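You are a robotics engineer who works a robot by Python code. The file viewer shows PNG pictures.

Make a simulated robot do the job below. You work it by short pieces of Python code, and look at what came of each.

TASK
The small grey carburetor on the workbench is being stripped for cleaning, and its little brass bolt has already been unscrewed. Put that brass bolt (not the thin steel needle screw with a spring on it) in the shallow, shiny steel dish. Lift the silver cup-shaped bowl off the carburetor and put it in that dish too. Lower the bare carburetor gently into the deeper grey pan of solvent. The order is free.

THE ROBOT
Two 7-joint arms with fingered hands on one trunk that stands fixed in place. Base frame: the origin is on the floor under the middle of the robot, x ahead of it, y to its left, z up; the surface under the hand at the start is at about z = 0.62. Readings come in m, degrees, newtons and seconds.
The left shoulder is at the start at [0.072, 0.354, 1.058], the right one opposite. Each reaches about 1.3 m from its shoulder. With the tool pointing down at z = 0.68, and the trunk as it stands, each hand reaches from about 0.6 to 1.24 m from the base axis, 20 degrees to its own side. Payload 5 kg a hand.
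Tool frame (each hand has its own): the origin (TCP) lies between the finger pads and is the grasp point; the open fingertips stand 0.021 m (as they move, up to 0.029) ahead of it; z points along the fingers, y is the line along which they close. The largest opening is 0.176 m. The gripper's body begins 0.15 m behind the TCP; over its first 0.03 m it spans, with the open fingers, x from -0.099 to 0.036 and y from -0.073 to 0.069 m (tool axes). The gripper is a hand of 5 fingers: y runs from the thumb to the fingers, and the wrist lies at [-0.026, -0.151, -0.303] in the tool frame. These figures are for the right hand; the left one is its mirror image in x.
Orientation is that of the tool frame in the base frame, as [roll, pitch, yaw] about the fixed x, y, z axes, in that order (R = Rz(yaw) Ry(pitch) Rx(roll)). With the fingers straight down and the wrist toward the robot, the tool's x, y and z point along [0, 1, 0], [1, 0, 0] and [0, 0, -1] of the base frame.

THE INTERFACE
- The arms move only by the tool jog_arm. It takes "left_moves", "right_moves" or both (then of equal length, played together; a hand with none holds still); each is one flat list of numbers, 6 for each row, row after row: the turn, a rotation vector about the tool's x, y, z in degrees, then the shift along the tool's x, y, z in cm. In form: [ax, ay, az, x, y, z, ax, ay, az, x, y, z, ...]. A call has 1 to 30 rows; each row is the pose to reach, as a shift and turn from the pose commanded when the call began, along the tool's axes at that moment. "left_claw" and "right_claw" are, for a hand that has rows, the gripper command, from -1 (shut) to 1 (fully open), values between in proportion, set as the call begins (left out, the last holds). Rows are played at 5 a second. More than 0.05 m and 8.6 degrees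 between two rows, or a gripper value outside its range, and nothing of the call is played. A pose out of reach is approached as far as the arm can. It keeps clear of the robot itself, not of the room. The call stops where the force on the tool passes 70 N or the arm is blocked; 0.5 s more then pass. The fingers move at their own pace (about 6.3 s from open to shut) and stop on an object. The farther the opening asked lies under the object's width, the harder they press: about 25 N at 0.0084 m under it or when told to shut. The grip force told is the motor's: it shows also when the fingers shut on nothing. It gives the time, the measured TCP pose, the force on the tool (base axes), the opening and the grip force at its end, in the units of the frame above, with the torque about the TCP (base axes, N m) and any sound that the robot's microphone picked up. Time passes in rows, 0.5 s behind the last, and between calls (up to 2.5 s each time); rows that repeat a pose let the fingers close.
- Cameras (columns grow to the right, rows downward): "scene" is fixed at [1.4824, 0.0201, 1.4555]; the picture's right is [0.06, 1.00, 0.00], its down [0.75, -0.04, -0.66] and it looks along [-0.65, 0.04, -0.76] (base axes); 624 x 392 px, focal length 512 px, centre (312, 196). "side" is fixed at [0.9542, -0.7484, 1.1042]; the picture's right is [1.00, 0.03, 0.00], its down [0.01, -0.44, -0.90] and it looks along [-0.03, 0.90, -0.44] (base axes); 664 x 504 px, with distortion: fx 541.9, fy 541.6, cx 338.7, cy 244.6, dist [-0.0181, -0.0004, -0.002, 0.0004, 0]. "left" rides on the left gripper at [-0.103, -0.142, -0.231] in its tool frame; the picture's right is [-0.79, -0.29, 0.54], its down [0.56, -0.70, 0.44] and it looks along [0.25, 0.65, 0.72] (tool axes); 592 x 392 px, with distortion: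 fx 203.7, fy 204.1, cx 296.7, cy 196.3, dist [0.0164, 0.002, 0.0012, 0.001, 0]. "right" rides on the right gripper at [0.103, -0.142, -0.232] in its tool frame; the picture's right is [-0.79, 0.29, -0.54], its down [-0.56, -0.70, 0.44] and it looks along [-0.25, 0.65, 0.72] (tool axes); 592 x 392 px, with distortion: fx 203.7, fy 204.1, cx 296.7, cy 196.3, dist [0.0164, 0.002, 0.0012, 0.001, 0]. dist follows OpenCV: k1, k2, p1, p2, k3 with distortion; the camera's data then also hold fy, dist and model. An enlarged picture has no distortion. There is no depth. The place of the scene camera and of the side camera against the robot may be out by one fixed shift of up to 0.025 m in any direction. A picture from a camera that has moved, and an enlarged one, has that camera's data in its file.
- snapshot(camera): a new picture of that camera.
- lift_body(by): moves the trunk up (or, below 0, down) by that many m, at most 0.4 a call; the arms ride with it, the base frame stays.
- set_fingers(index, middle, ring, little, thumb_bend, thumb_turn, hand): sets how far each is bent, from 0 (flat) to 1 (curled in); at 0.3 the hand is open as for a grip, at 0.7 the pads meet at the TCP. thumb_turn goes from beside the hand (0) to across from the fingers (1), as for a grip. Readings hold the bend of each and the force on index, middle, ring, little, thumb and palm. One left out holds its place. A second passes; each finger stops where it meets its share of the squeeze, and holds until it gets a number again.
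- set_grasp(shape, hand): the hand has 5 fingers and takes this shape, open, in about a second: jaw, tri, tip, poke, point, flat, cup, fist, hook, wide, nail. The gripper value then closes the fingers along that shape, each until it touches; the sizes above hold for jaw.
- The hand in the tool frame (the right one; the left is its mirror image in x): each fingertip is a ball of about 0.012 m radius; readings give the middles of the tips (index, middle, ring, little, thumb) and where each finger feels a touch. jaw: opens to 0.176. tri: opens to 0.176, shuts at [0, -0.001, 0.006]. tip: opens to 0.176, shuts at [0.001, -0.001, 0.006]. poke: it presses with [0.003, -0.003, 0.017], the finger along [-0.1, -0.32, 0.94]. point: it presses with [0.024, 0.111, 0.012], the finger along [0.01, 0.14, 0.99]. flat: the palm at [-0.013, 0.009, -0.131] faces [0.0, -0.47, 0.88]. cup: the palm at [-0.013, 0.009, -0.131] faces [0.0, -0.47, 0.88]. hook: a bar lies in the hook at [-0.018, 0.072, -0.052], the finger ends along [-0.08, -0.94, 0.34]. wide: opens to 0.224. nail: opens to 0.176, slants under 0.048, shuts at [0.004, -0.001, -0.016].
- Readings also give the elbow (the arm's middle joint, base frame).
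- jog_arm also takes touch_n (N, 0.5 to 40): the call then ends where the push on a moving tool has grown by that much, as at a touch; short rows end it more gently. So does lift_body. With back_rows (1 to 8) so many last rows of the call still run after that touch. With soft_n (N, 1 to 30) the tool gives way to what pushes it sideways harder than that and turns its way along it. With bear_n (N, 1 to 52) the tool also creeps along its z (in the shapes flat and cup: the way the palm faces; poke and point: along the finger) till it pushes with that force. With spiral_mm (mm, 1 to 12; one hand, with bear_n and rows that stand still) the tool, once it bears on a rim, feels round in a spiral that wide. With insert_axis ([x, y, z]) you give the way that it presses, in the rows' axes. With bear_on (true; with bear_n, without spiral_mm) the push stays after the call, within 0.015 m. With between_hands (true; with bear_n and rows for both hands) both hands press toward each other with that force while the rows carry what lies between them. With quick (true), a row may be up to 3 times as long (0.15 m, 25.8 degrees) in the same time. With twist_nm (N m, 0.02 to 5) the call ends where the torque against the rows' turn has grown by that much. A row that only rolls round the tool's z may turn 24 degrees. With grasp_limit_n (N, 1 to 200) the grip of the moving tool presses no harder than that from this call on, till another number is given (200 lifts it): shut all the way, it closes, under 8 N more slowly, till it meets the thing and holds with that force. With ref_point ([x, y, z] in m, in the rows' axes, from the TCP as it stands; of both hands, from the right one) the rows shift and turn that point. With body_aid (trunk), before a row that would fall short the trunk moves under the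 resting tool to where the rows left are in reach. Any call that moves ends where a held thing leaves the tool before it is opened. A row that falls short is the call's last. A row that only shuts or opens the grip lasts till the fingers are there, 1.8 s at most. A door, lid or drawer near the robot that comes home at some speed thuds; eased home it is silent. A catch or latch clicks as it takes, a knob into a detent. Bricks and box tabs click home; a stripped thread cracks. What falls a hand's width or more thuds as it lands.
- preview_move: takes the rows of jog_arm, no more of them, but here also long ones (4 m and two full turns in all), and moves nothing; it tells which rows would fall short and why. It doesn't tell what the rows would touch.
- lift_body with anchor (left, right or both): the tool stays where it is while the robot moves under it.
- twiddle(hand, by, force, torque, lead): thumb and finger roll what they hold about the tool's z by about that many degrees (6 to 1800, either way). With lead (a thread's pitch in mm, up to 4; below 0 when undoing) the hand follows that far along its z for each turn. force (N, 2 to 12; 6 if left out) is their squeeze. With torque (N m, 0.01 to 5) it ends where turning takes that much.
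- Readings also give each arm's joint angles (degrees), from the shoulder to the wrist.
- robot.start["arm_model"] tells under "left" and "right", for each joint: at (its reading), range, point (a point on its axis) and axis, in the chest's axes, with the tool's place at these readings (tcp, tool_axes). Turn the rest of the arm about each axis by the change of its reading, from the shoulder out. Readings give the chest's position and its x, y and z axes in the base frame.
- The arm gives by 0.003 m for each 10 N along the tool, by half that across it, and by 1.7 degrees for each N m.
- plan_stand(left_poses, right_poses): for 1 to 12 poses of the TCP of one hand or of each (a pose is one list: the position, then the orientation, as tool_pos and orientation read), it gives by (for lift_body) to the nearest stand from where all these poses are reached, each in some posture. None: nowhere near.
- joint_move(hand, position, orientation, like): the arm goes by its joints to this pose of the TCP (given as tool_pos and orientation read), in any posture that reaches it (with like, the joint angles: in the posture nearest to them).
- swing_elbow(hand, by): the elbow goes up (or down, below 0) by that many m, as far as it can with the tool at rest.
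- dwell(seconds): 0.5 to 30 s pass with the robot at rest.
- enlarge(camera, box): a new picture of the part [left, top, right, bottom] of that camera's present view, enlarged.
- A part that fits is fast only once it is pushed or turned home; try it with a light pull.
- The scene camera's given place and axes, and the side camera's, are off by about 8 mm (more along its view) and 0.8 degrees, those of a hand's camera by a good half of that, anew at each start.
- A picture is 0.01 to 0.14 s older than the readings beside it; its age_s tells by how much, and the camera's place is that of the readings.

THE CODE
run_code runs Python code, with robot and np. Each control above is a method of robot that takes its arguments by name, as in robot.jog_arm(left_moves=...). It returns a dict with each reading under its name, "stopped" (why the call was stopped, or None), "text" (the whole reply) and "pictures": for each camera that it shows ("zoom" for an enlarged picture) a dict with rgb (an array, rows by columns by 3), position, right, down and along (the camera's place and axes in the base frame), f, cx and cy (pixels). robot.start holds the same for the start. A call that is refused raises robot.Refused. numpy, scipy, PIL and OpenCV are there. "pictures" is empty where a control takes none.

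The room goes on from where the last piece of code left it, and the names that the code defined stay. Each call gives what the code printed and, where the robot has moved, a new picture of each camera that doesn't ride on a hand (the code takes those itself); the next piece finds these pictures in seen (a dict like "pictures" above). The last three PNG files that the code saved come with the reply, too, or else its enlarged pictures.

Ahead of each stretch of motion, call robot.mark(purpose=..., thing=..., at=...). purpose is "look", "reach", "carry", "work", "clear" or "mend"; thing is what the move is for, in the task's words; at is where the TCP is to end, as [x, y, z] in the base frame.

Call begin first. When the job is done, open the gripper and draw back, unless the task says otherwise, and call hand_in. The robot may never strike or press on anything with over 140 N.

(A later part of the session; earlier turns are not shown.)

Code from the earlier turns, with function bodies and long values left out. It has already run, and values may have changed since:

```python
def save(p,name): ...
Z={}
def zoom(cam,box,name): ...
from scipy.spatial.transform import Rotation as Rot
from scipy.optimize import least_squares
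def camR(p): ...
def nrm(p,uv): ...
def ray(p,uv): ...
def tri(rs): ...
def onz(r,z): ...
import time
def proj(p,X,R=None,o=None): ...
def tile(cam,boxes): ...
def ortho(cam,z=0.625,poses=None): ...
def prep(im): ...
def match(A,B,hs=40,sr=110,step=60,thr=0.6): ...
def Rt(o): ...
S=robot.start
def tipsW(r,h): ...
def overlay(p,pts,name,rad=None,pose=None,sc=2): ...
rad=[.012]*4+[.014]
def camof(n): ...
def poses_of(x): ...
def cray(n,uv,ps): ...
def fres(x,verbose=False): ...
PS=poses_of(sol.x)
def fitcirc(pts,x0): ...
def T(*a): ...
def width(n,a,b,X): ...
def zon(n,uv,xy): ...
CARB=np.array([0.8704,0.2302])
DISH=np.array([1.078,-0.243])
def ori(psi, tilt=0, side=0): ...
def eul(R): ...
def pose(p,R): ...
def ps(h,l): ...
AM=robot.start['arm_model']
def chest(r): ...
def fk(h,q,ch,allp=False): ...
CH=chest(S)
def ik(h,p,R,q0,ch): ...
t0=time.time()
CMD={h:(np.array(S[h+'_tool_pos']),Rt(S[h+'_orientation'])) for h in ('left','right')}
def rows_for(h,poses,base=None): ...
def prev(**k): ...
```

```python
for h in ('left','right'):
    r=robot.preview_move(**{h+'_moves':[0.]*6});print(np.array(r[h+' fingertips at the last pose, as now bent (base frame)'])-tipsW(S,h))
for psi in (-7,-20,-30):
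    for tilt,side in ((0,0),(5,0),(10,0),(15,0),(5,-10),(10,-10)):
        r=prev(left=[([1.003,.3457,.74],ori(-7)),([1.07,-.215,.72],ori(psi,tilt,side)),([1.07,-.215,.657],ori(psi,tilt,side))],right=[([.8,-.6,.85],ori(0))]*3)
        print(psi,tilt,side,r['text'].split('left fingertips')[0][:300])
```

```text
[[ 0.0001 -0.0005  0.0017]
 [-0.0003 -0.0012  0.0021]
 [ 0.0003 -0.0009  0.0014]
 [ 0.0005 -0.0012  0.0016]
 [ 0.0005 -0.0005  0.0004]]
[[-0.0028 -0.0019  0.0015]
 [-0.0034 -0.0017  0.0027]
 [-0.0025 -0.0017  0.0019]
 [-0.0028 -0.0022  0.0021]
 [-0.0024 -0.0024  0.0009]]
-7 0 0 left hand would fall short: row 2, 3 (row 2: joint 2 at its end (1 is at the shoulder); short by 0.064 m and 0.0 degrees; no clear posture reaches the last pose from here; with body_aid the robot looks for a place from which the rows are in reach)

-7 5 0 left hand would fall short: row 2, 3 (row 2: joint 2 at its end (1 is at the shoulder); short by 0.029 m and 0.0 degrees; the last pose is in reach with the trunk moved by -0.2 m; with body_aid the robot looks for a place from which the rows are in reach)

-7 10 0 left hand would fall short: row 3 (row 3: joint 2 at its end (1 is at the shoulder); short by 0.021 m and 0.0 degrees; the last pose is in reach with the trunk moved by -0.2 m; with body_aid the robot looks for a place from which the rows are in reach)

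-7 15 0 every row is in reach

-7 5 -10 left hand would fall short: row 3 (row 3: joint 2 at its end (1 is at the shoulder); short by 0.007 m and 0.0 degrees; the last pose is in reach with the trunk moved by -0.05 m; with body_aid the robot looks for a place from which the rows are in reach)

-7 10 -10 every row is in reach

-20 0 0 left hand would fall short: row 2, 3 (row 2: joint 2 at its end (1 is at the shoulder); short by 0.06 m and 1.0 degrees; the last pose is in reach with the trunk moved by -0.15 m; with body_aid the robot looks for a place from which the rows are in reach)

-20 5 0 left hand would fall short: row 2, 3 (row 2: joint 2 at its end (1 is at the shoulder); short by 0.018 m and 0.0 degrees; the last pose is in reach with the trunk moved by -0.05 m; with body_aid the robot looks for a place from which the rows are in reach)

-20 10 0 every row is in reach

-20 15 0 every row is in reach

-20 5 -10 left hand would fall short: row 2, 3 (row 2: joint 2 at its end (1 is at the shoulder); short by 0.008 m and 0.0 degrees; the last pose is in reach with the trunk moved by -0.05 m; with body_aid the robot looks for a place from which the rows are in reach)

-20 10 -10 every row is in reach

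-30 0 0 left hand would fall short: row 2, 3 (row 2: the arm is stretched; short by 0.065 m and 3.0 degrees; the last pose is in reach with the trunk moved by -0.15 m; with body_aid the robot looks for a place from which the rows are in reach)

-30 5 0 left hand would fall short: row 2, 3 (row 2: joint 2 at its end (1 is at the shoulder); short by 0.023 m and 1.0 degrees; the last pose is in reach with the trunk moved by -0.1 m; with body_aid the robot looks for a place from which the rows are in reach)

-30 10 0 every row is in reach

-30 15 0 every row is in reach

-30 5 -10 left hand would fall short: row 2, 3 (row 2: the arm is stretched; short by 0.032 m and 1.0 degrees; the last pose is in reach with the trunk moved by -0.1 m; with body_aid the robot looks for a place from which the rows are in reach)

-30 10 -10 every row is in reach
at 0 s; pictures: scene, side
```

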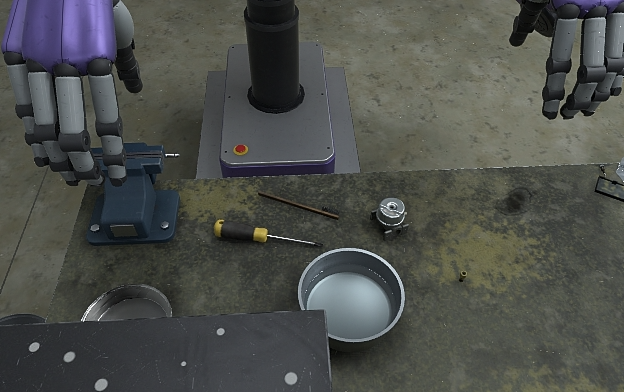

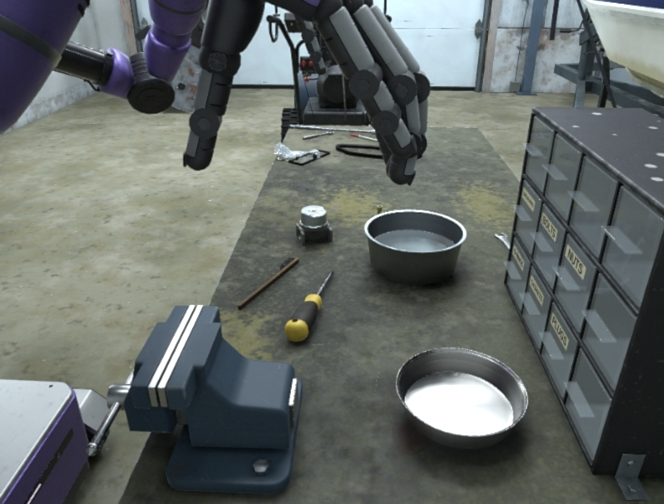

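```python
from scipy.spatial.transform import Slerp
from scipy.interpolate import PchipInterpolator
LAST=robot.start
def cur(h): return np.array(LAST[h+'_tool_pos']),Rt(LAST[h+'_orientation'])
def show(r,hs=('left','right')):
    global LAST;LAST=r
    print('t',r['time'],'stopped',r['stopped'],'chest',r.get('chest position'),r.get('sound'))
    for h in hs:
        for k in ('tool_pos','orientation','wrist_force','ft_torque','grip_width','gripper_force','bend','finger forces','fingertips','joint angles'):
            print(' ',h,k,r.get(h+'_'+k))
    ex=[k for k in r if k not in robot.start]
    for k in ex: print(' *',k,r[k])
def claw(w): return 2*w/0.176-1
robot.mark(purpose='reach',thing='silver cup-shaped bowl',at=[0.8704,0.2302,0.677])
r=robot.set_grasp(shape='tri',hand='right');show(r,['right'])
```

```text
t 0.9 stopped None chest [0.0678, -0.0003, 1.061] None
  right tool_pos [0.8925, -0.2107, 0.9281]
  right orientation [-180.0, 0.2, 89.9]
  right wrist_force [-0.9, 0.2, 0.6]
  right ft_torque [-0.06, -0.05, -0.01]
  right grip_width 0.1739
  right gripper_force 0.0
  right bend [0.31, 0.3, 0.92, 0.93, 0.31, 0.97]
  right finger forces [0.1, 0.0, 0.0, 0.0, 0.0, 0.0]
  right fingertips [[0.0159, 0.099, 0.0055], [-0.0149, 0.0995, 0.0073], [-0.0444, -0.0138, -0.0895], [-0.064, -0.0164, -0.0987], [0.0009, -0.1011, 0.0036]]
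  right joint angles [75.8, 10.9, -25.0, 97.8, 22.2, -116.6, 29.2]
at 1 s; pictures: scene, side
```

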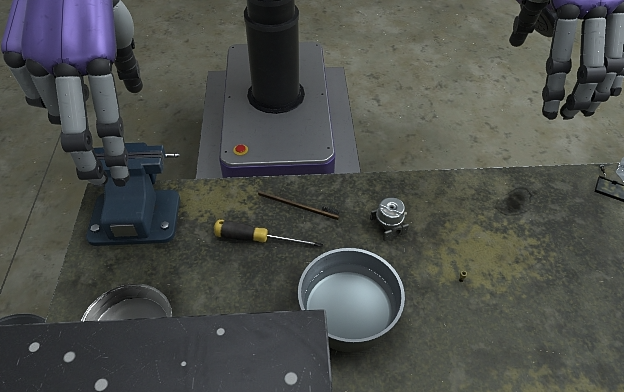

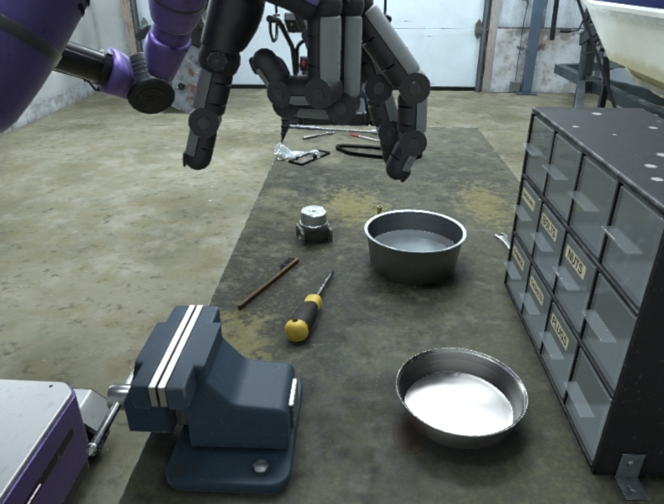

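```python
def path(h,wps,n=None,vmax=0.042,ease=True,start=None):
    st=cur(h) if start is None else start
    P=np.array([st[0]]+[np.array(w[0],float) for w in wps]);Rs=Rot.from_matrix([st[1]]+[w[1] for w in wps])
    d=np.maximum(np.linalg.norm(np.diff(P,axis=0),axis=1),np.degrees((Rs[:-1].inv()*Rs[1:]).magnitude())*0.05/8.6)+1e-6
    s=np.r_[0,np.cumsum(d)]
    if n is None: n=max(2,int(np.ceil(s[-1]*1.3/vmax)))
    if ease:
        t=(np.arange(n)+0.5)/n;v=np.minimum(1,np.minimum(t,1-t)/0.25+0.1);u=np.cumsum(v)/v.sum()
    else: u=(np.arange(n)+1)/n
    u=np.clip(u*s[-1],0,s[-1]);pi=PchipInterpolator(s,P);sl=Slerp(s,Rs)
    return [(pi(x),sl(x).as_matrix()) for x in u]
def check(h,ps_):
    q=[cur(h)]+ps_
    return max(np.linalg.norm(a[0]-b[0]) for a,b in zip(q,q[1:])),max(np.degrees(Rot.from_matrix(a[1].T@b[1]).magnitude()) for a,b in zip(q,q[1:]))
def pv(**k):
    for h,v in k.items(): print(h,len(v),check(h,v))
    r=robot.preview_move(**{h+'_moves':rows_for(h,v,cur(h)) for h,v in k.items()});print(r['text']);return r['text'].startswith('every row is in reach')
def go(left=None,right=None,**kw):
    k={h:v for h,v in (('left',left),('right',right)) if v is not None}
    r=robot.jog_arm(**{h+'_moves':rows_for(h,v,cur(h)) for h,v in k.items()},**kw);show(r,list(k));return r
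RB=ori(25)
pB=np.r_[CARB,0.676]-RB@np.array([0.0005,0.0017,0])
pa=path('right',[([0.88,0.06,0.83],ori(15)),(pB+[0,0,0.055],RB)],n=19)
if pv(right=pa):
    r=go(right=pa,right_claw=claw(0.07))
    print(r['pictures'].keys())
    TT=tipsW(r,'right');print(TT)
    for cam,box,n in [('side',[255,140,375,250],'sd_a'),('scene',[335,140,465,240],'sc_a')]:
        p=zoom(cam,box,n);overlay(p,TT,n,rad,PS[cam])
    p=zoom('right',[210,190,360,300],'r_a');overlay(p,list(TT)+[np.r_[CARB,.6804]],'r_a',rad+[.004])
```

```text
right 19 (np.float64(0.03215355384426565), np.float64(1.6733164630510846))
every row is in reach
right fingertips at the last pose, as now bent (base frame): [[0.949, 0.284, 0.728], [0.963, 0.258, 0.727], [0.872, 0.183, 0.823], [0.878, 0.163, 0.833], [0.774, 0.186, 0.73]]
t 6.0 stopped None chest [0.0674, 0.0007, 1.0619] None
  right tool_pos [0.8652, 0.2292, 0.7335]
  right orientation [180.0, -0.2, 115.0]
  right wrist_force [-0.8, 1.1, 0.4]
  right ft_torque [-0.01, -0.05, -0.01]
  right grip_width 0.0697
  right gripper_force 0.2
  right bend [0.54, 0.54, 0.95, 0.96, 0.55, 1.0]
  right finger forces [0.1, 0.1, 0.0, 0.0, 0.0, 0.0]
  right fingertips [[0.0149, 0.0472, 0.007], [-0.0158, 0.0472, 0.0064], [-0.0431, -0.0123, -0.0964], [-0.0636, -0.0145, -0.108], [-0.0004, -0.0489, 0.0047]]
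  right joint angles [94.2, -3.2, -80.7, 72.0, 50.6, -72.4, 51.8]
 * right joints allow a turn about the tool's z of [50.0, -70.0]
dict_keys([])
[[0.9017 0.2627 0.7266]
 [0.9146 0.2348 0.727 ]
 [0.8724 0.1846 0.8297]
 [0.8791 0.1651 0.8413]
 [0.821  0.2082 0.7288]]
sd_a (504, 664, 3) {'position': array([ 0.9542, -0.7484,  1.1042]), 'right': array([0.9995, 0.0316, 0.    ]), 'down': array([ 0.0139, -0.4395, -0.8981]), 'along': array([-0.0284,  0.8977, -0.4398]), 'f': 2481.9, 'cx': 440.6, 'cy': 479.3, 'age_s': 0.029}
sc_a (392, 624, 3) {'position': array([1.4824, 0.0201, 1.4555]), 'right': array([0.0578, 0.9983, 0.    ]), 'down': array([ 0.7539, -0.0436, -0.6555]), 'along': array([-0.6544,  0.0379, -0.7552]), 'f': 2006.7, 'cx': -33.0, 'cy': 219.5, 'age_s': 0.028}
r_a (393, 592, 3) {'position': array([0.6947, 0.2626, 0.9649]), 'right': array([ 0.5951, -0.5971,  0.538 ]), 'down': array([-0.4021, -0.8008, -0.4439]), 'along': array([ 0.6958,  0.0479, -0.7166]), 'f': 732.2, 'cx': 337.9, 'cy': 22.6, 'age_s': 0.02}
at 6 s; pictures: scene, side, sd_a.png, sc_a.png, r_a.png
```

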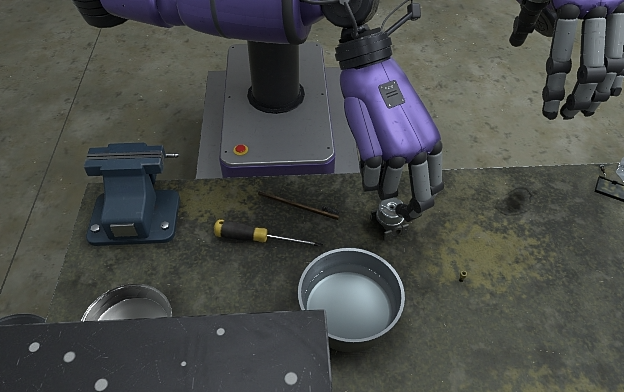

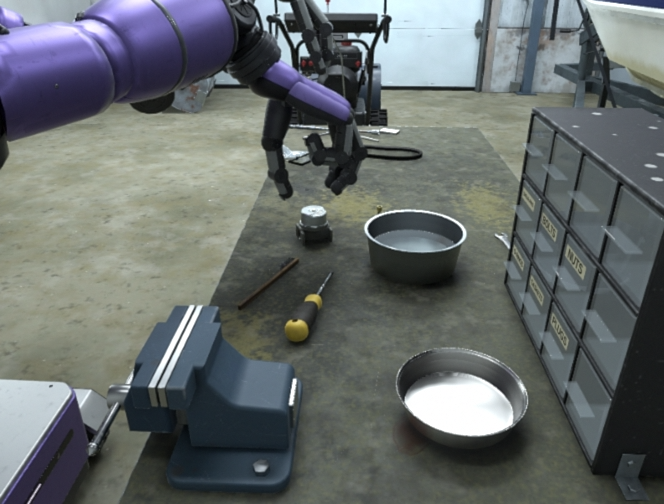

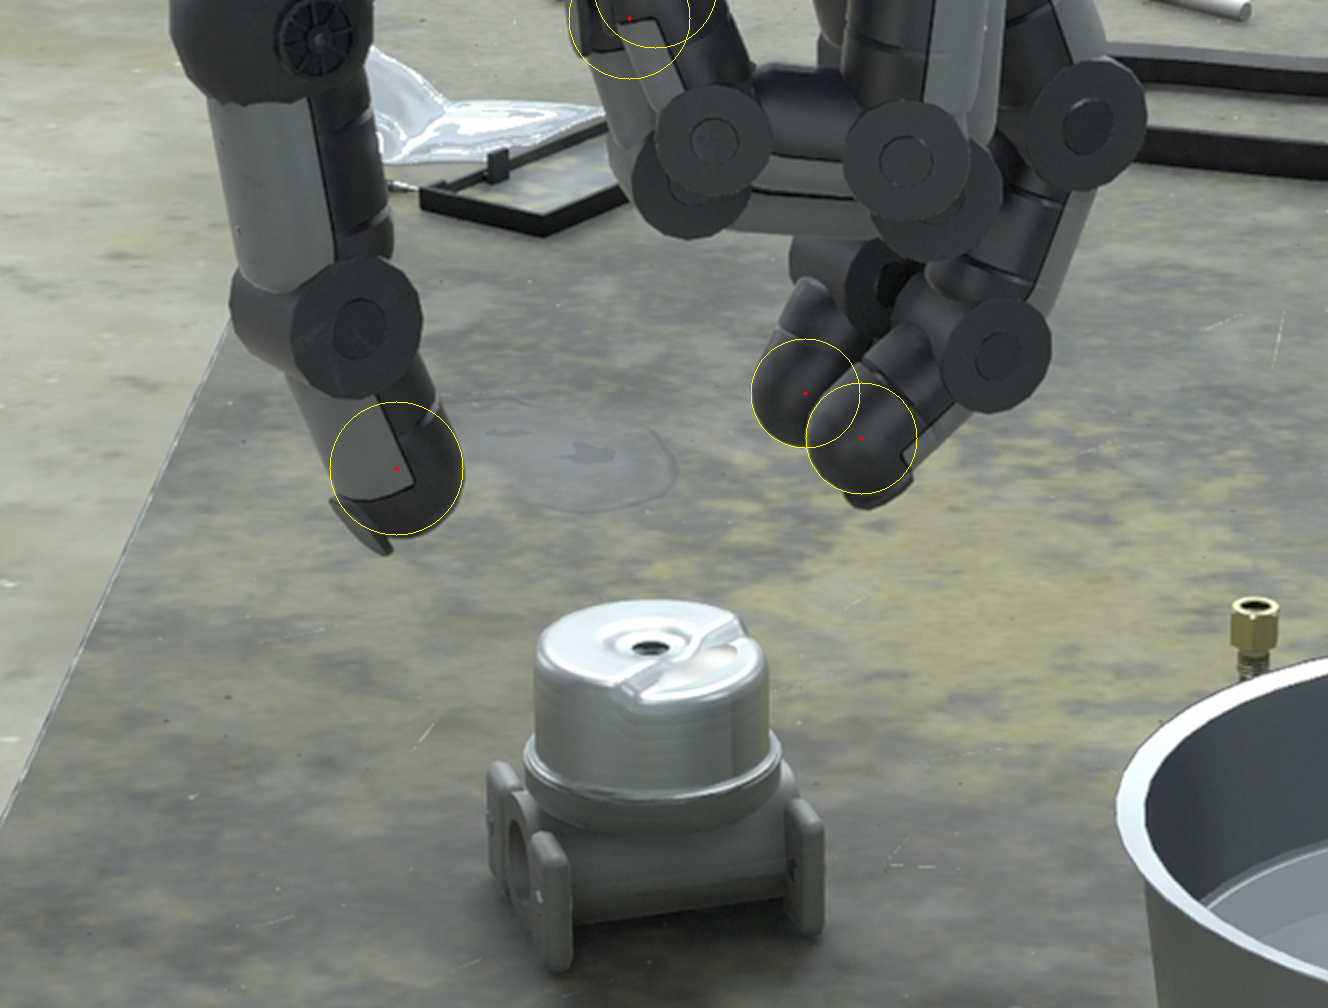

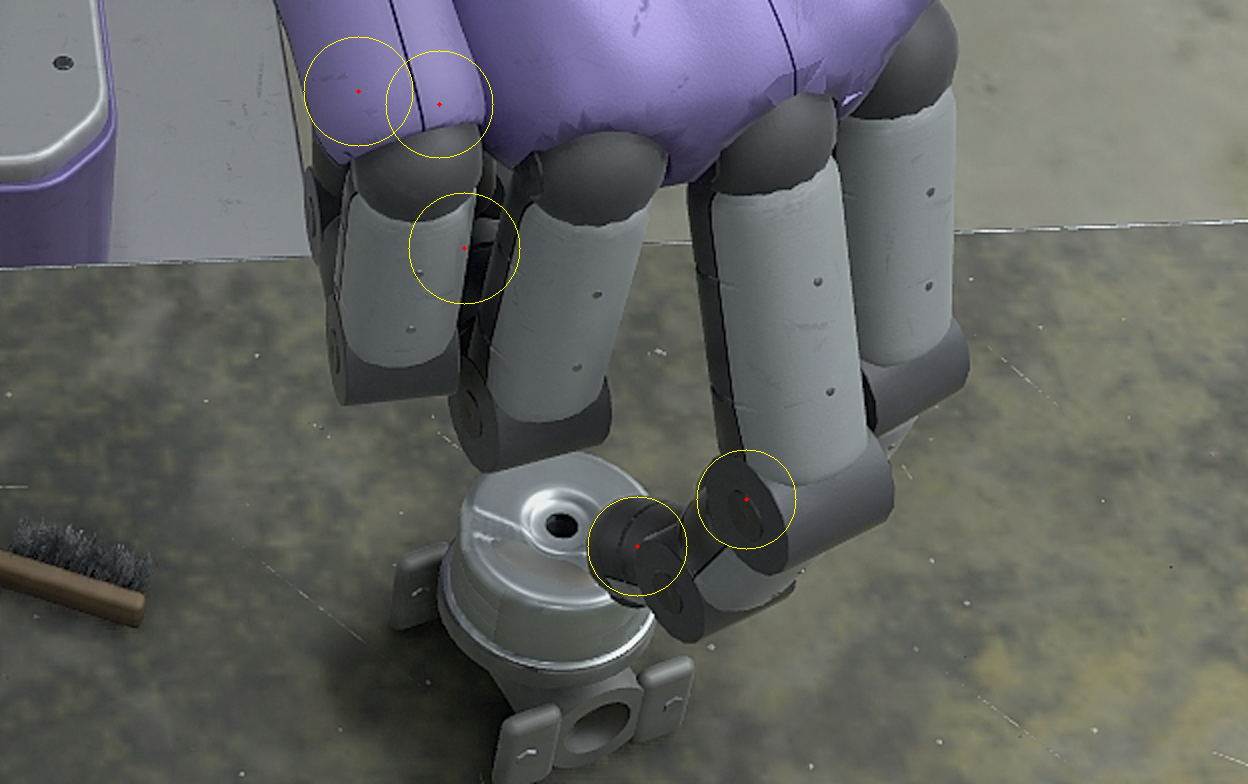

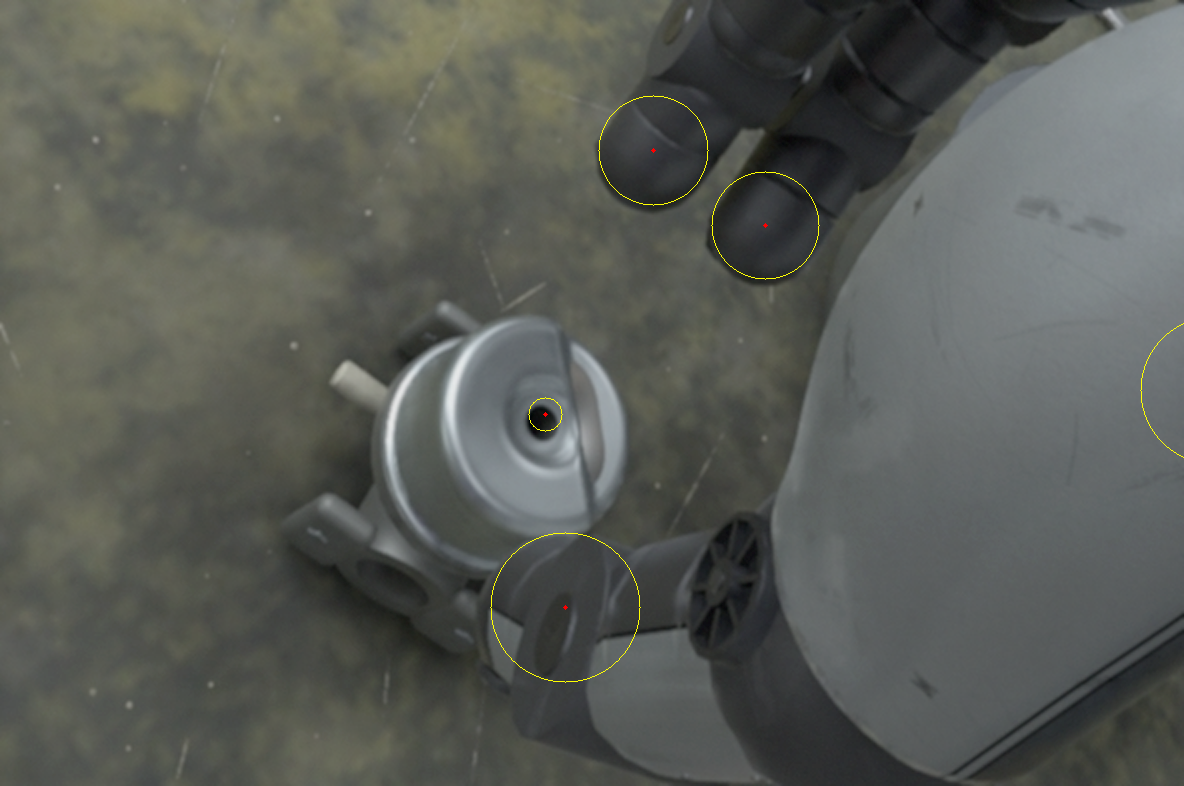

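```python
pB=np.r_[CARB,0.6795]-RB@np.array([-0.0004,0.0017,0])
pa=path('right',[(pB+[0,0,0.025],RB),(pB,RB)],n=6)
r=go(right=pa,right_claw=claw(0.064))
print(pB, (np.r_[CARB,.673]-cur('right')[0])@cur('right')[1])
TT=tipsW(r,'right');print(TT)
p=zoom('side',[265,170,365,250],'sd_a')
p=zoom('right',[230,190,360,280],'r_a')
```

```text
t 7.5 stopped None chest [0.0675, -0.001, 1.0605] None
  right tool_pos [0.8684, 0.231, 0.6789]
  right orientation [-180.0, 0.1, 115.0]
  right wrist_force [-0.1, 0.4, 0.0]
  right ft_torque [-0.02, 0.0, -0.03]
  right grip_width 0.0656
  right gripper_force 0.1
  right bend [0.55, 0.55, 0.95, 0.96, 0.55, 1.0]
  right finger forces [0.0, 0.0, 0.0, 0.0, 0.1, 0.0]
  right fingertips [[0.0158, 0.0447, 0.0067], [-0.0158, 0.0452, 0.0072], [-0.0439, -0.0127, -0.0962], [-0.0632, -0.0143, -0.1082], [-0.0003, -0.0458, 0.0049]]
  right joint angles [93.7, -3.3, -86.2, 70.5, 50.7, -67.3, 54.1]
 * right joints allow a turn about the tool's z of [50.0, -70.0]
[0.8687 0.2298 0.6795] [-0.0016  0.0015  0.0059]
[[0.9022 0.2642 0.6722]
 [0.916  0.2358 0.6717]
 [0.8754 0.186  0.7752]
 [0.8821 0.1678 0.7872]
 [0.827  0.2114 0.674 ]]
sd_a (504, 664, 3) {'position': array([ 0.9542, -0.7484,  1.1042]), 'right': array([0.9995, 0.0316, 0.    ]), 'down': array([ 0.0139, -0.4395, -0.8981]), 'along': array([-0.0284,  0.8977, -0.4398]), 'f': 3414.2, 'cx': 481.4, 'cy': 469.9, 'age_s': 0.046}
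r_a (393, 592, 3) {'position': array([0.6976, 0.263 , 0.9077]), 'right': array([ 0.5939, -0.5956,  0.5409]), 'down': array([-0.4007, -0.8019, -0.443 ]), 'along': array([ 0.6976,  0.0463, -0.715 ]), 'f': 893.4, 'cx': 303.6, 'cy': 27.6, 'age_s': 0.036}
at 7 s; pictures: scene, side, sd_a.png, r_a.png
```

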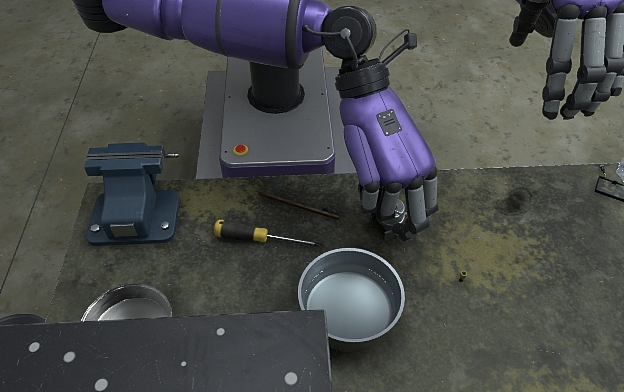

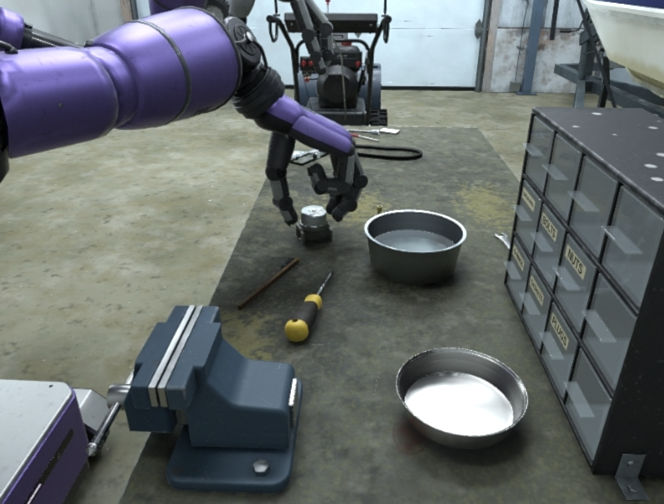

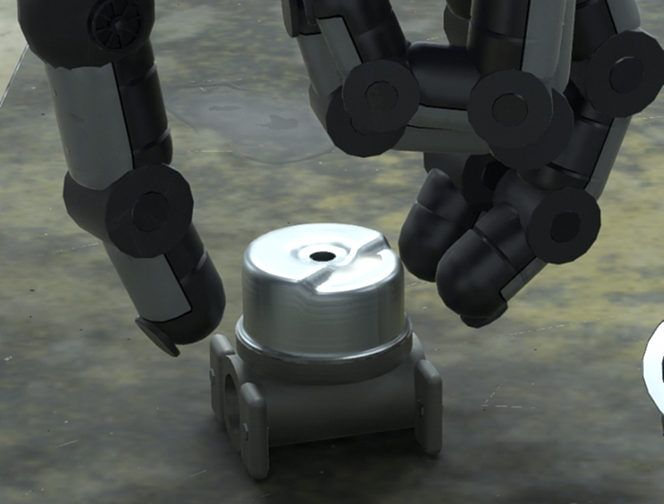

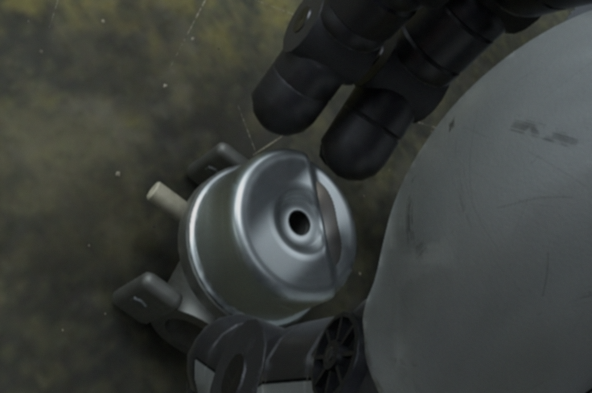

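```python
r=robot.jog_arm(right_moves=[0.]*6,right_claw=-1,grasp_limit_n=5);show(r,['right'])
p=zoom('side',[265,170,365,250],'sd_a')
p=zoom('right',[230,190,360,280],'r_a')
```

```text
t 9.2 stopped None chest [0.0674, -0.0009, 1.0605] None
  right tool_pos [0.8684, 0.2308, 0.6791]
  right orientation [180.0, 0.1, 115.1]
  right wrist_force [1.4, 0.1, 0.2]
  right ft_torque [-0.03, -0.01, -0.03]
  right grip_width 0.0427
  right gripper_force 5.0
  right bend [0.61, 0.61, 0.98, 0.99, 0.59, 1.0]
  right finger forces [2.7, 2.2, 0.0, 0.1, 4.7, 0.1]
  right fingertips [[0.0155, 0.0323, 0.0071], [-0.0156, 0.0317, 0.0064], [-0.0424, -0.0112, -0.1032], [-0.0634, -0.0134, -0.1134], [-0.0003, -0.0378, 0.0047]]
  right joint angles [93.7, -3.3, -86.2, 70.5, 50.8, -67.4, 54.1]
 * left_mean force [0.12, -0.09, 0.0]
 * right_mean force [-0.14, 0.06, 0.23]
 * right_touch [[0.0096, 0.023, 0.0066], [-0.0118, 0.0219, 0.0078], None, None, [0.0005, -0.0258, 0.0046]]
 * right joints allow a turn about the tool's z of [50.0, -70.0]
sd_a (504, 664, 3) {'position': array([ 0.9542, -0.7484,  1.1042]), 'right': array([0.9995, 0.0316, 0.    ]), 'down': array([ 0.0139, -0.4395, -0.8981]), 'along': array([-0.0284,  0.8977, -0.4398]), 'f': 3414.2, 'cx': 481.4, 'cy': 469.9, 'age_s': 0.02}
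r_a (393, 592, 3) {'position': array([0.6976, 0.2629, 0.908 ]), 'right': array([ 0.5942, -0.5953,  0.541 ]), 'down': array([-0.4007, -0.8021, -0.4427]), 'along': array([ 0.6975,  0.0463, -0.7151]), 'f': 893.4, 'cx': 303.6, 'cy': 27.6, 'age_s': 0.044}
at 9 s; pictures: scene, side, sd_a.png, r_a.png
```

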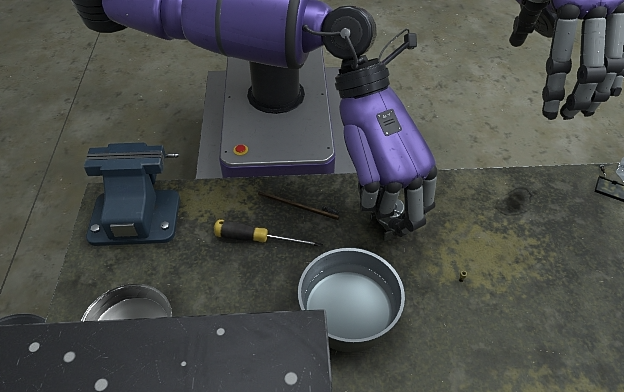

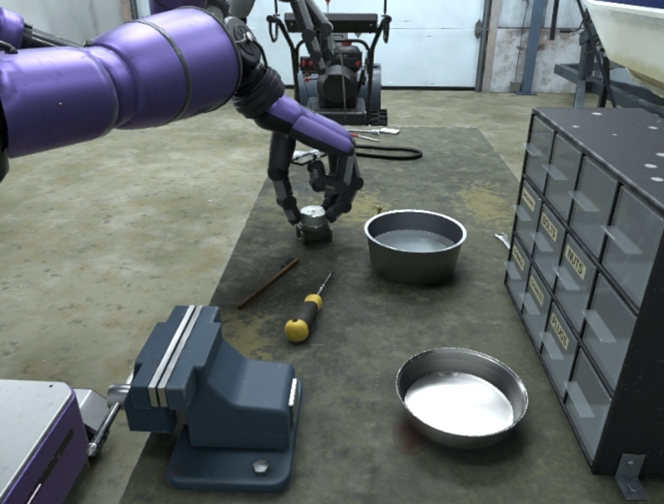

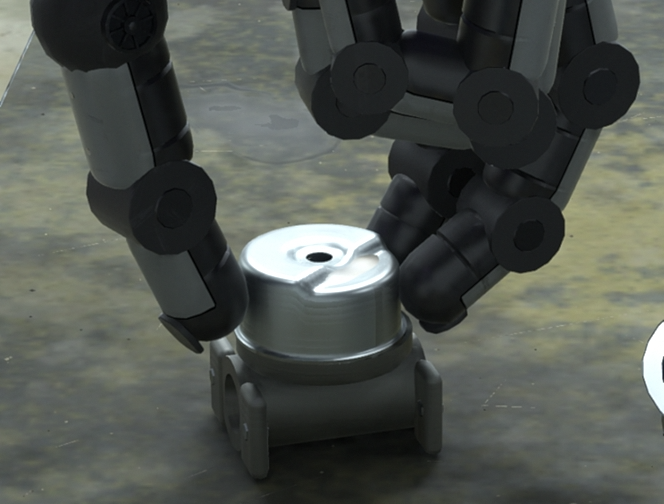

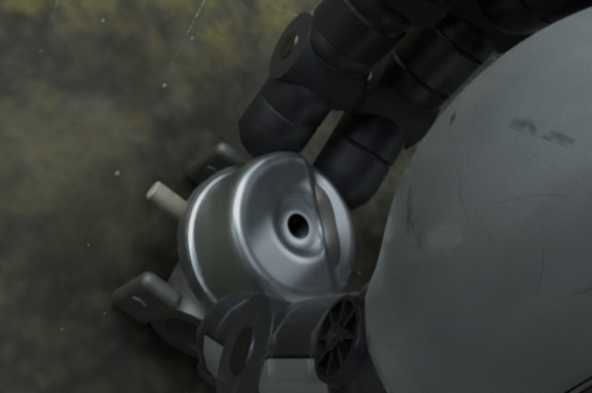

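```python
robot.mark(purpose='carry',thing='silver cup-shaped bowl',at=[1.078,-0.268,0.654])
pg,Rg=cur('right')
pa=[(pg+[0,0,dz],Rg) for dz in (0.002,0.006,0.012,0.019,0.027,0.035,0.042)]
r=go(right=pa)
p=zoom('side',[255,150,375,250],'sd_a')
p=zoom('right',[220,190,360,300],'r_a')
p=zoom('left',[400,150,470,210],'l_a')
```

```text
t 11.0 stopped None chest [0.0661, -0.0, 1.0602] None
  right tool_pos [0.8692, 0.2301, 0.7222]
  right orientation [179.9, 0.1, 115.1]
  right wrist_force [-0.6, -0.2, -0.3]
  right ft_torque [0.0, 0.02, -0.05]
  right grip_width 0.0426
  right gripper_force 4.7
  right bend [0.61, 0.61, 1.0, 1.0, 0.59, 1.0]
  right finger forces [3.0, 2.2, 0.0, 0.0, 4.9, 0.1]
  right fingertips [[0.0155, 0.0323, 0.0071], [-0.0156, 0.0317, 0.0064], [-0.0438, -0.0084, -0.112], [-0.0634, -0.0113, -0.1212], [-0.0003, -0.0378, 0.0047]]
  right joint angles [96.1, -3.1, -84.6, 71.2, 52.9, -69.5, 53.3]
 * right_touch [[0.0101, 0.0213, 0.0075], [-0.0122, 0.0217, 0.0067], None, None, [0.0008, -0.0276, 0.0051]]
 * right joints allow a turn about the tool's z of [50.0, -70.0]
sd_a (504, 664, 3) {'position': array([ 0.9542, -0.7484,  1.1042]), 'right': array([0.9995, 0.0316, 0.    ]), 'down': array([ 0.0139, -0.4395, -0.8981]), 'along': array([-0.0284,  0.8977, -0.4398]), 'f': 2729.6, 'cx': 451.5, 'cy': 476.8, 'age_s': 0.045}
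r_a (393, 592, 3) {'position': array([0.6974, 0.2616, 0.9518]), 'right': array([ 0.5933, -0.5947,  0.5425]), 'down': array([-0.3991, -0.8026, -0.4435]), 'along': array([ 0.6991,  0.0467, -0.7135]), 'f': 732.2, 'cx': 320.1, 'cy': 22.6, 'age_s': 0.035}
l_a (393, 592, 3) {'position': array([0.6307, 0.3635, 1.1475]), 'right': array([-0.2884, -0.79  , -0.5411]), 'down': array([-0.703 ,  0.5584, -0.4404]), 'along': array([ 0.6501,  0.2533, -0.7164]), 'f': 1341.8, 'cx': -604.7, 'cy': 303.1, 'age_s': 0.037}
at 11 s; pictures: scene, side, sd_a.png, r_a.png, l_a.png
```

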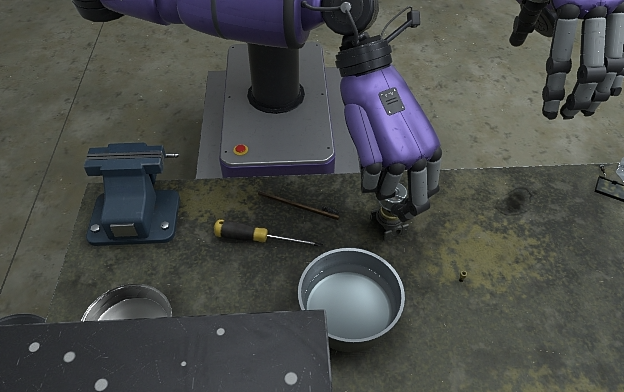

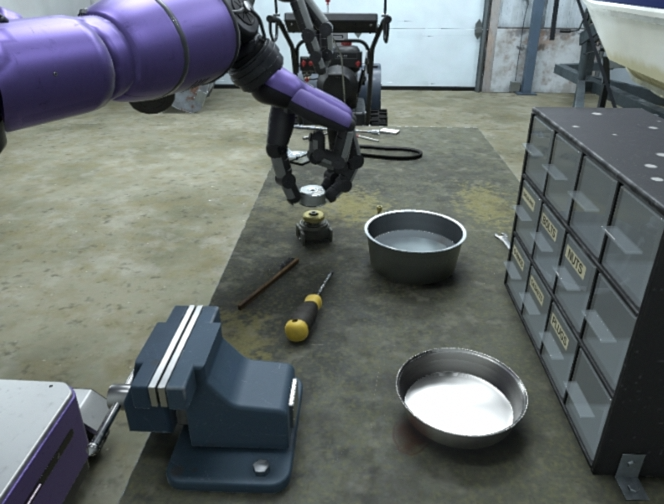

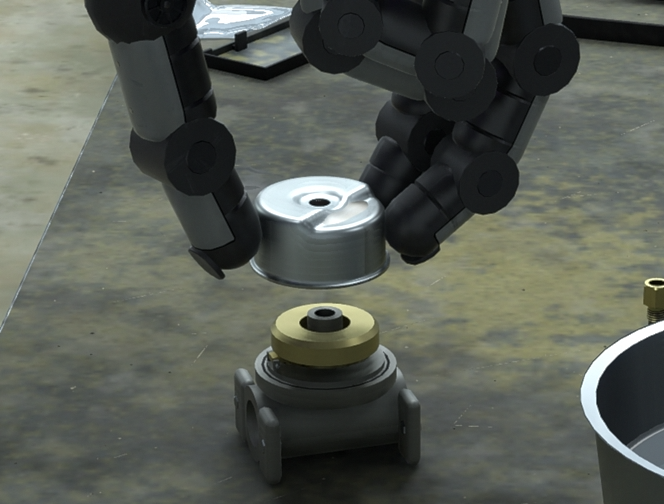

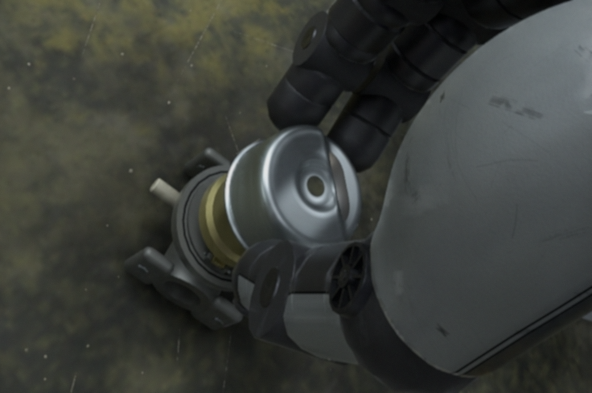

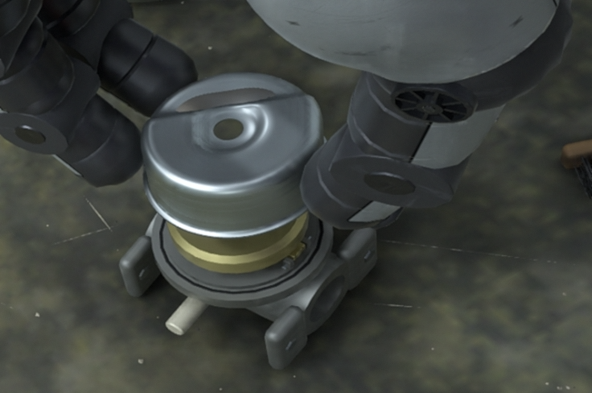

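```python
Z['sd_old']=dict(Z['sd_a']);Z['sd_old'].update(f=3414.2,cx=481.4,cy=469.9)
def ontool(n,uv,pose_,x):
    o,d=cray(n,uv,PS);o=(o-pose_[0])@pose_[1];d=d@pose_[1];return o+d*(x-o[0])/d[0]
po=(np.array([0.8684,0.231,0.679]),Rt([180,0.1,115]))
for lab,uv,x in [('mDIP66',(565,226),-.030),('mPIP66',(631,74),-.031),('tIP66',(152,210),-.012),('iDIP66',(482,182),.004),('mDIP43',(530,233),-.030),('mPIP43',(603,81),-.031),('tIP43',(175,207),-.012),('iDIP43',(460,182),.004),('tnail43',(200,353),-.003),('mnail43',(432,333),-.019),('lDIP',(370,77),-.078),('lPIP',(495,105),-.08)]:
    print(lab,ontool('sd_old',uv,po,x))
print('hole now',T(('sd_a',(319,202))) if False else zon('sd_a',(319,202),[.8685,.2297]))
print('lip front',zon('sd_a',(321,288),[.8705,.2297-.0275]))
```

```text
mDIP66 [-0.03    0.0703 -0.0117]
mPIP66 [-0.031   0.091  -0.0584]
tIP66 [-0.012  -0.0556 -0.0298]
iDIP66 [ 0.004   0.0571 -0.0157]
mDIP43 [-0.03    0.0586 -0.0113]
mPIP43 [-0.031   0.0817 -0.0574]
tIP43 [-0.012  -0.0484 -0.0296]
iDIP43 [ 0.004   0.0497 -0.0168]
tnail43 [-0.003  -0.0394  0.0232]
mnail43 [-0.019   0.0307  0.0219]
lDIP [-0.078  -0.0115 -0.0872]
lPIP [-0.08    0.0253 -0.0745]
hole now [0.8692 0.2298 0.7234]
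lip front [0.8717 0.2023 0.6998]
at 11 s; pictures: none, as the robot has not moved
```

```python
def sph(n=400):
    i=np.arange(n)+.5;z=1-2*i/n;a=i*2.399963;return np.c_[np.sqrt(1-z*z)*np.cos(a),np.sqrt(1-z*z)*np.sin(a),z]
SP=sph()
def caps(a,b,r,n=8): return np.vstack([np.array(a)+(np.array(b)-np.array(a))*t+r*SP for t in np.linspace(0,1,n)])
def cyl(c,r,hw):
    a=np.linspace(0,2*np.pi,48);return np.vstack([np.array(c)+np.c_[np.full(48,x),r*np.cos(a),r*np.sin(a)] for x in np.linspace(-hw,hw,5)])
def tri_pts(w,m=1):
    d=(w-0.0427)/2
    P=np.vstack([caps([.0155,.0323+d,.007],[.017,.0497+.7*d,-.0165],.012),cyl([.017,.0497+.7*d,-.0165],.012,.0125),
      caps([-.0156,.0317+d,.0065],[-.018,.0586+d,-.0113],.012),cyl([-.018,.0586+d,-.0113],.012,.0125),
      caps([-.018,.0586+d,-.0113],[-.018,.0817+.8*d,-.0574],.012),caps([.017,.0497+.7*d,-.0165],[.02,.066+.6*d,-.058],.012),
      caps([0,-.0378-d,.0047],[.002,-.0484-.7*d,-.0296],.014),cyl([.002,-.0484-.7*d,-.0296],.0145,.015),caps([.002,-.0484-.7*d,-.0296],[.005,-.052-.5*d,-.09],.015),
      caps([0,-.0394-d,.021],[0,-.050-d,.012],.003)])
    return P*[m,1,1]
def segd(Q,a,b):
    a=np.array(a);b=np.array(b);t=np.clip((Q-a)@(b-a)/((b-a)@(b-a)),0,1);return np.linalg.norm(Q-a-t[:,None]*(b-a),axis=1)
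def wallclear(W,c,r0,z0,r1,z1):
    Q=np.c_[np.linalg.norm(W[:,:2]-c,axis=1),W[:,2]]
    d=np.minimum(segd(Q,(r0,z0),(r1,z1)),segd(Q,(r1,z1),(r1+.006,z1)))
    ins=(Q[:,1]<z1)&(Q[:,0]>r0+(r1-r0)*(Q[:,1]-z0)/(z1-z0))
    return np.where(ins,-d,d).min()
P=tri_pts(0.050)
for cx in (0,-.004,-.008,-.012,-.016):
    print(cx,[round(1000*wallclear(P*[1,1,-1]+[0,0,.6548],np.array([cx,cy]),.0625,.632,.0715,.662),1) for cy in (.002,.004,.006,.008,.010,.012)])
for psi in (30,40,45,50,55):
    R=ori(psi);p=np.r_[DISH,.6548]-R@np.array([-.010,.0075,0])
    r=robot.preview_move(right_moves=rows_for('right',[(p+[0,0,.08],R),(p,R)],cur('right')))
    print(psi,p,r['text'].split('\n')[0],ik('right',p,R,np.array(LAST['right_joint angles']),CH))
```

```text
0 [np.float64(-4.5), np.float64(-3.3), np.float64(-2.0), np.float64(-0.6), np.float64(-1.0), np.float64(-2.9)]
-0.004 [np.float64(-3.3), np.float64(-2.1), np.float64(-0.7), np.float64(0.8), np.float64(-1.1), np.float64(-3.0)]
-0.008 [np.float64(-2.6), np.float64(-1.2), np.float64(0.3), np.float64(0.4), np.float64(-1.5), np.float64(-3.4)]
-0.012 [np.float64(-2.0), np.float64(-0.4), np.float64(1.5), np.float64(-0.2), np.float64(-2.1), np.float64(-3.9)]
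-0.016 [np.float64(-1.1), np.float64(-0.3), np.float64(0.8), np.float64(-1.0), np.float64(-2.9), np.float64(-4.7)]
30 [ 1.0665 -0.2381  0.6548] every row is in reach (array([ 87.5   ,  24.4298, -72.4066,  55.7584,  73.4798, -54.9788,  -1.2035]), np.float64(0.00029694932323708675))
40 [ 1.0658 -0.2402  0.6548] every row is in reach (array([ 85.993 ,  22.3523, -66.2101,  50.1   ,  78.7971, -58.1886, -18.9371]), np.float64(0.000394565361072868))
45 [ 1.0656 -0.2412  0.6548] every row is in reach (array([ 85.6741,  20.8322, -63.1916,  46.4379,  80.9656, -60.4869, -27.6514]), np.float64(0.00045234577732744606))
50 [ 1.0655 -0.2423  0.6548] every row is in reach (array([ 85.7769,  18.9795, -60.3809,  42.0512,  82.8174, -63.1056, -36.2846]), np.float64(0.0005301016616857505))
55 [ 1.0655 -0.2434  0.6548] every row is in reach (array([ 86.4038,  16.7227, -57.8188,  36.6605,  84.3632, -65.9552, -44.9858]), np.float64(0.0006569053321749343))
at 11 s; pictures: scene, side
```

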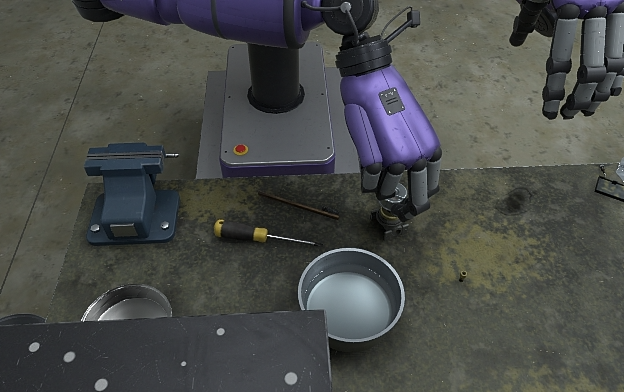

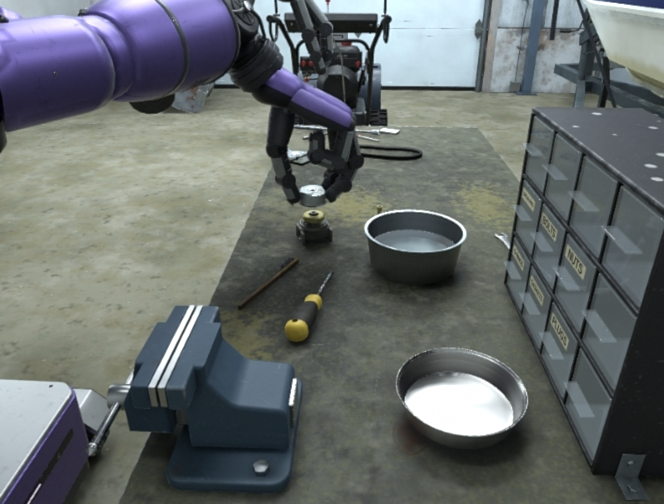

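```python
RD=ori(45);pD=np.r_[DISH,.6545]-RD@np.array([-.011,.0065,0])
robot.mark(purpose='carry',thing='silver cup-shaped bowl',at=[float(v) for v in pD])
pa=path('right',[([0.885,0.19,0.752],ori(26)),([0.965,0.0,0.772],ori(35)),(pD+[-0.012,0.028,0.092],ori(44)),(pD+[0,0,0.04],RD)],n=19)
if pv(right=pa):
    r=go(right=pa)
    print(pD,(np.r_[DISH,.6545]-cur('right')[0])@cur('right')[1])
    TT=tipsW(r,'right')
    a=np.linspace(0,2*np.pi,24,endpoint=False);ring=np.c_[DISH[0]+.0748*np.cos(a),DISH[1]+.0748*np.sin(a),np.full(24,.662)]
    p=zoom('side',[370,280,590,460],'sd_a');overlay(p,list(TT)+list(ring),'sd_a',rad+[0]*24,PS['side'])
    p=zoom('right',[210,170,370,300],'r_a');overlay(p,list(TT)+list(ring),'r_a',rad+[0]*24)
```

```text
right 19 (np.float64(0.04042215174194102), np.float64(1.5778931490309602))
every row is in reach
right fingertips at the last pose, as now bent (base frame): [[1.078, -0.207, 0.686], [1.099, -0.229, 0.686], [1.09, -0.278, 0.805], [1.103, -0.294, 0.814], [1.039, -0.268, 0.688]]
t 15.4 stopped None chest [0.066, -0.0001, 1.0606] None
  right tool_pos [1.065, -0.2416, 0.6934]
  right orientation [-180.0, 0.1, 134.5]
  right wrist_force [0.1, 0.5, 1.0]
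  right ft_torque [0.01, -0.03, 0.0]
  right grip_width 0.0426
  right gripper_force 5.0
  right bend [0.61, 0.61, 1.0, 1.0, 0.59, 1.0]
  right finger forces [2.8, 2.2, 0.0, 0.1, 4.7, 0.0]
  right fingertips [[0.0155, 0.0323, 0.0071], [-0.0156, 0.0317, 0.0064], [-0.0438, -0.0084, -0.112], [-0.0634, -0.0113, -0.1212], [-0.0003, -0.0378, 0.0047]]
  right joint angles [91.5, 25.4, -73.0, 53.5, 87.5, -58.6, -21.7]
 * right_touch [[0.0099, 0.0228, 0.0067], [-0.0116, 0.0224, 0.0072], None, None, [0.0012, -0.0265, 0.0058]]
 * right joints allow a turn about the tool's z of [110.0, -20.0]
[ 1.0656 -0.2398  0.6545] [-0.01    0.0083  0.0389]
sd_a (504, 664, 3) {'position': array([ 0.9542, -0.7484,  1.1042]), 'right': array([0.9995, 0.0316, 0.    ]), 'down': array([ 0.0139, -0.4395, -0.8981]), 'along': array([-0.0284,  0.8977, -0.4398]), 'f': 1499.4, 'cx': -61.9, 'cy': -98.2, 'age_s': 0.031}
r_a (393, 592, 3) {'position': array([ 0.8912, -0.2672,  0.9257]), 'right': array([ 0.7583, -0.3631,  0.5414]), 'down': array([-0.109 , -0.8894, -0.4438]), 'along': array([ 0.6428,  0.2775, -0.714 ]), 'f': 619.1, 'cx': 316.4, 'cy': 79.7, 'age_s': 0.022}
at 15 s; pictures: scene, side, sd_a.png, r_a.png
```

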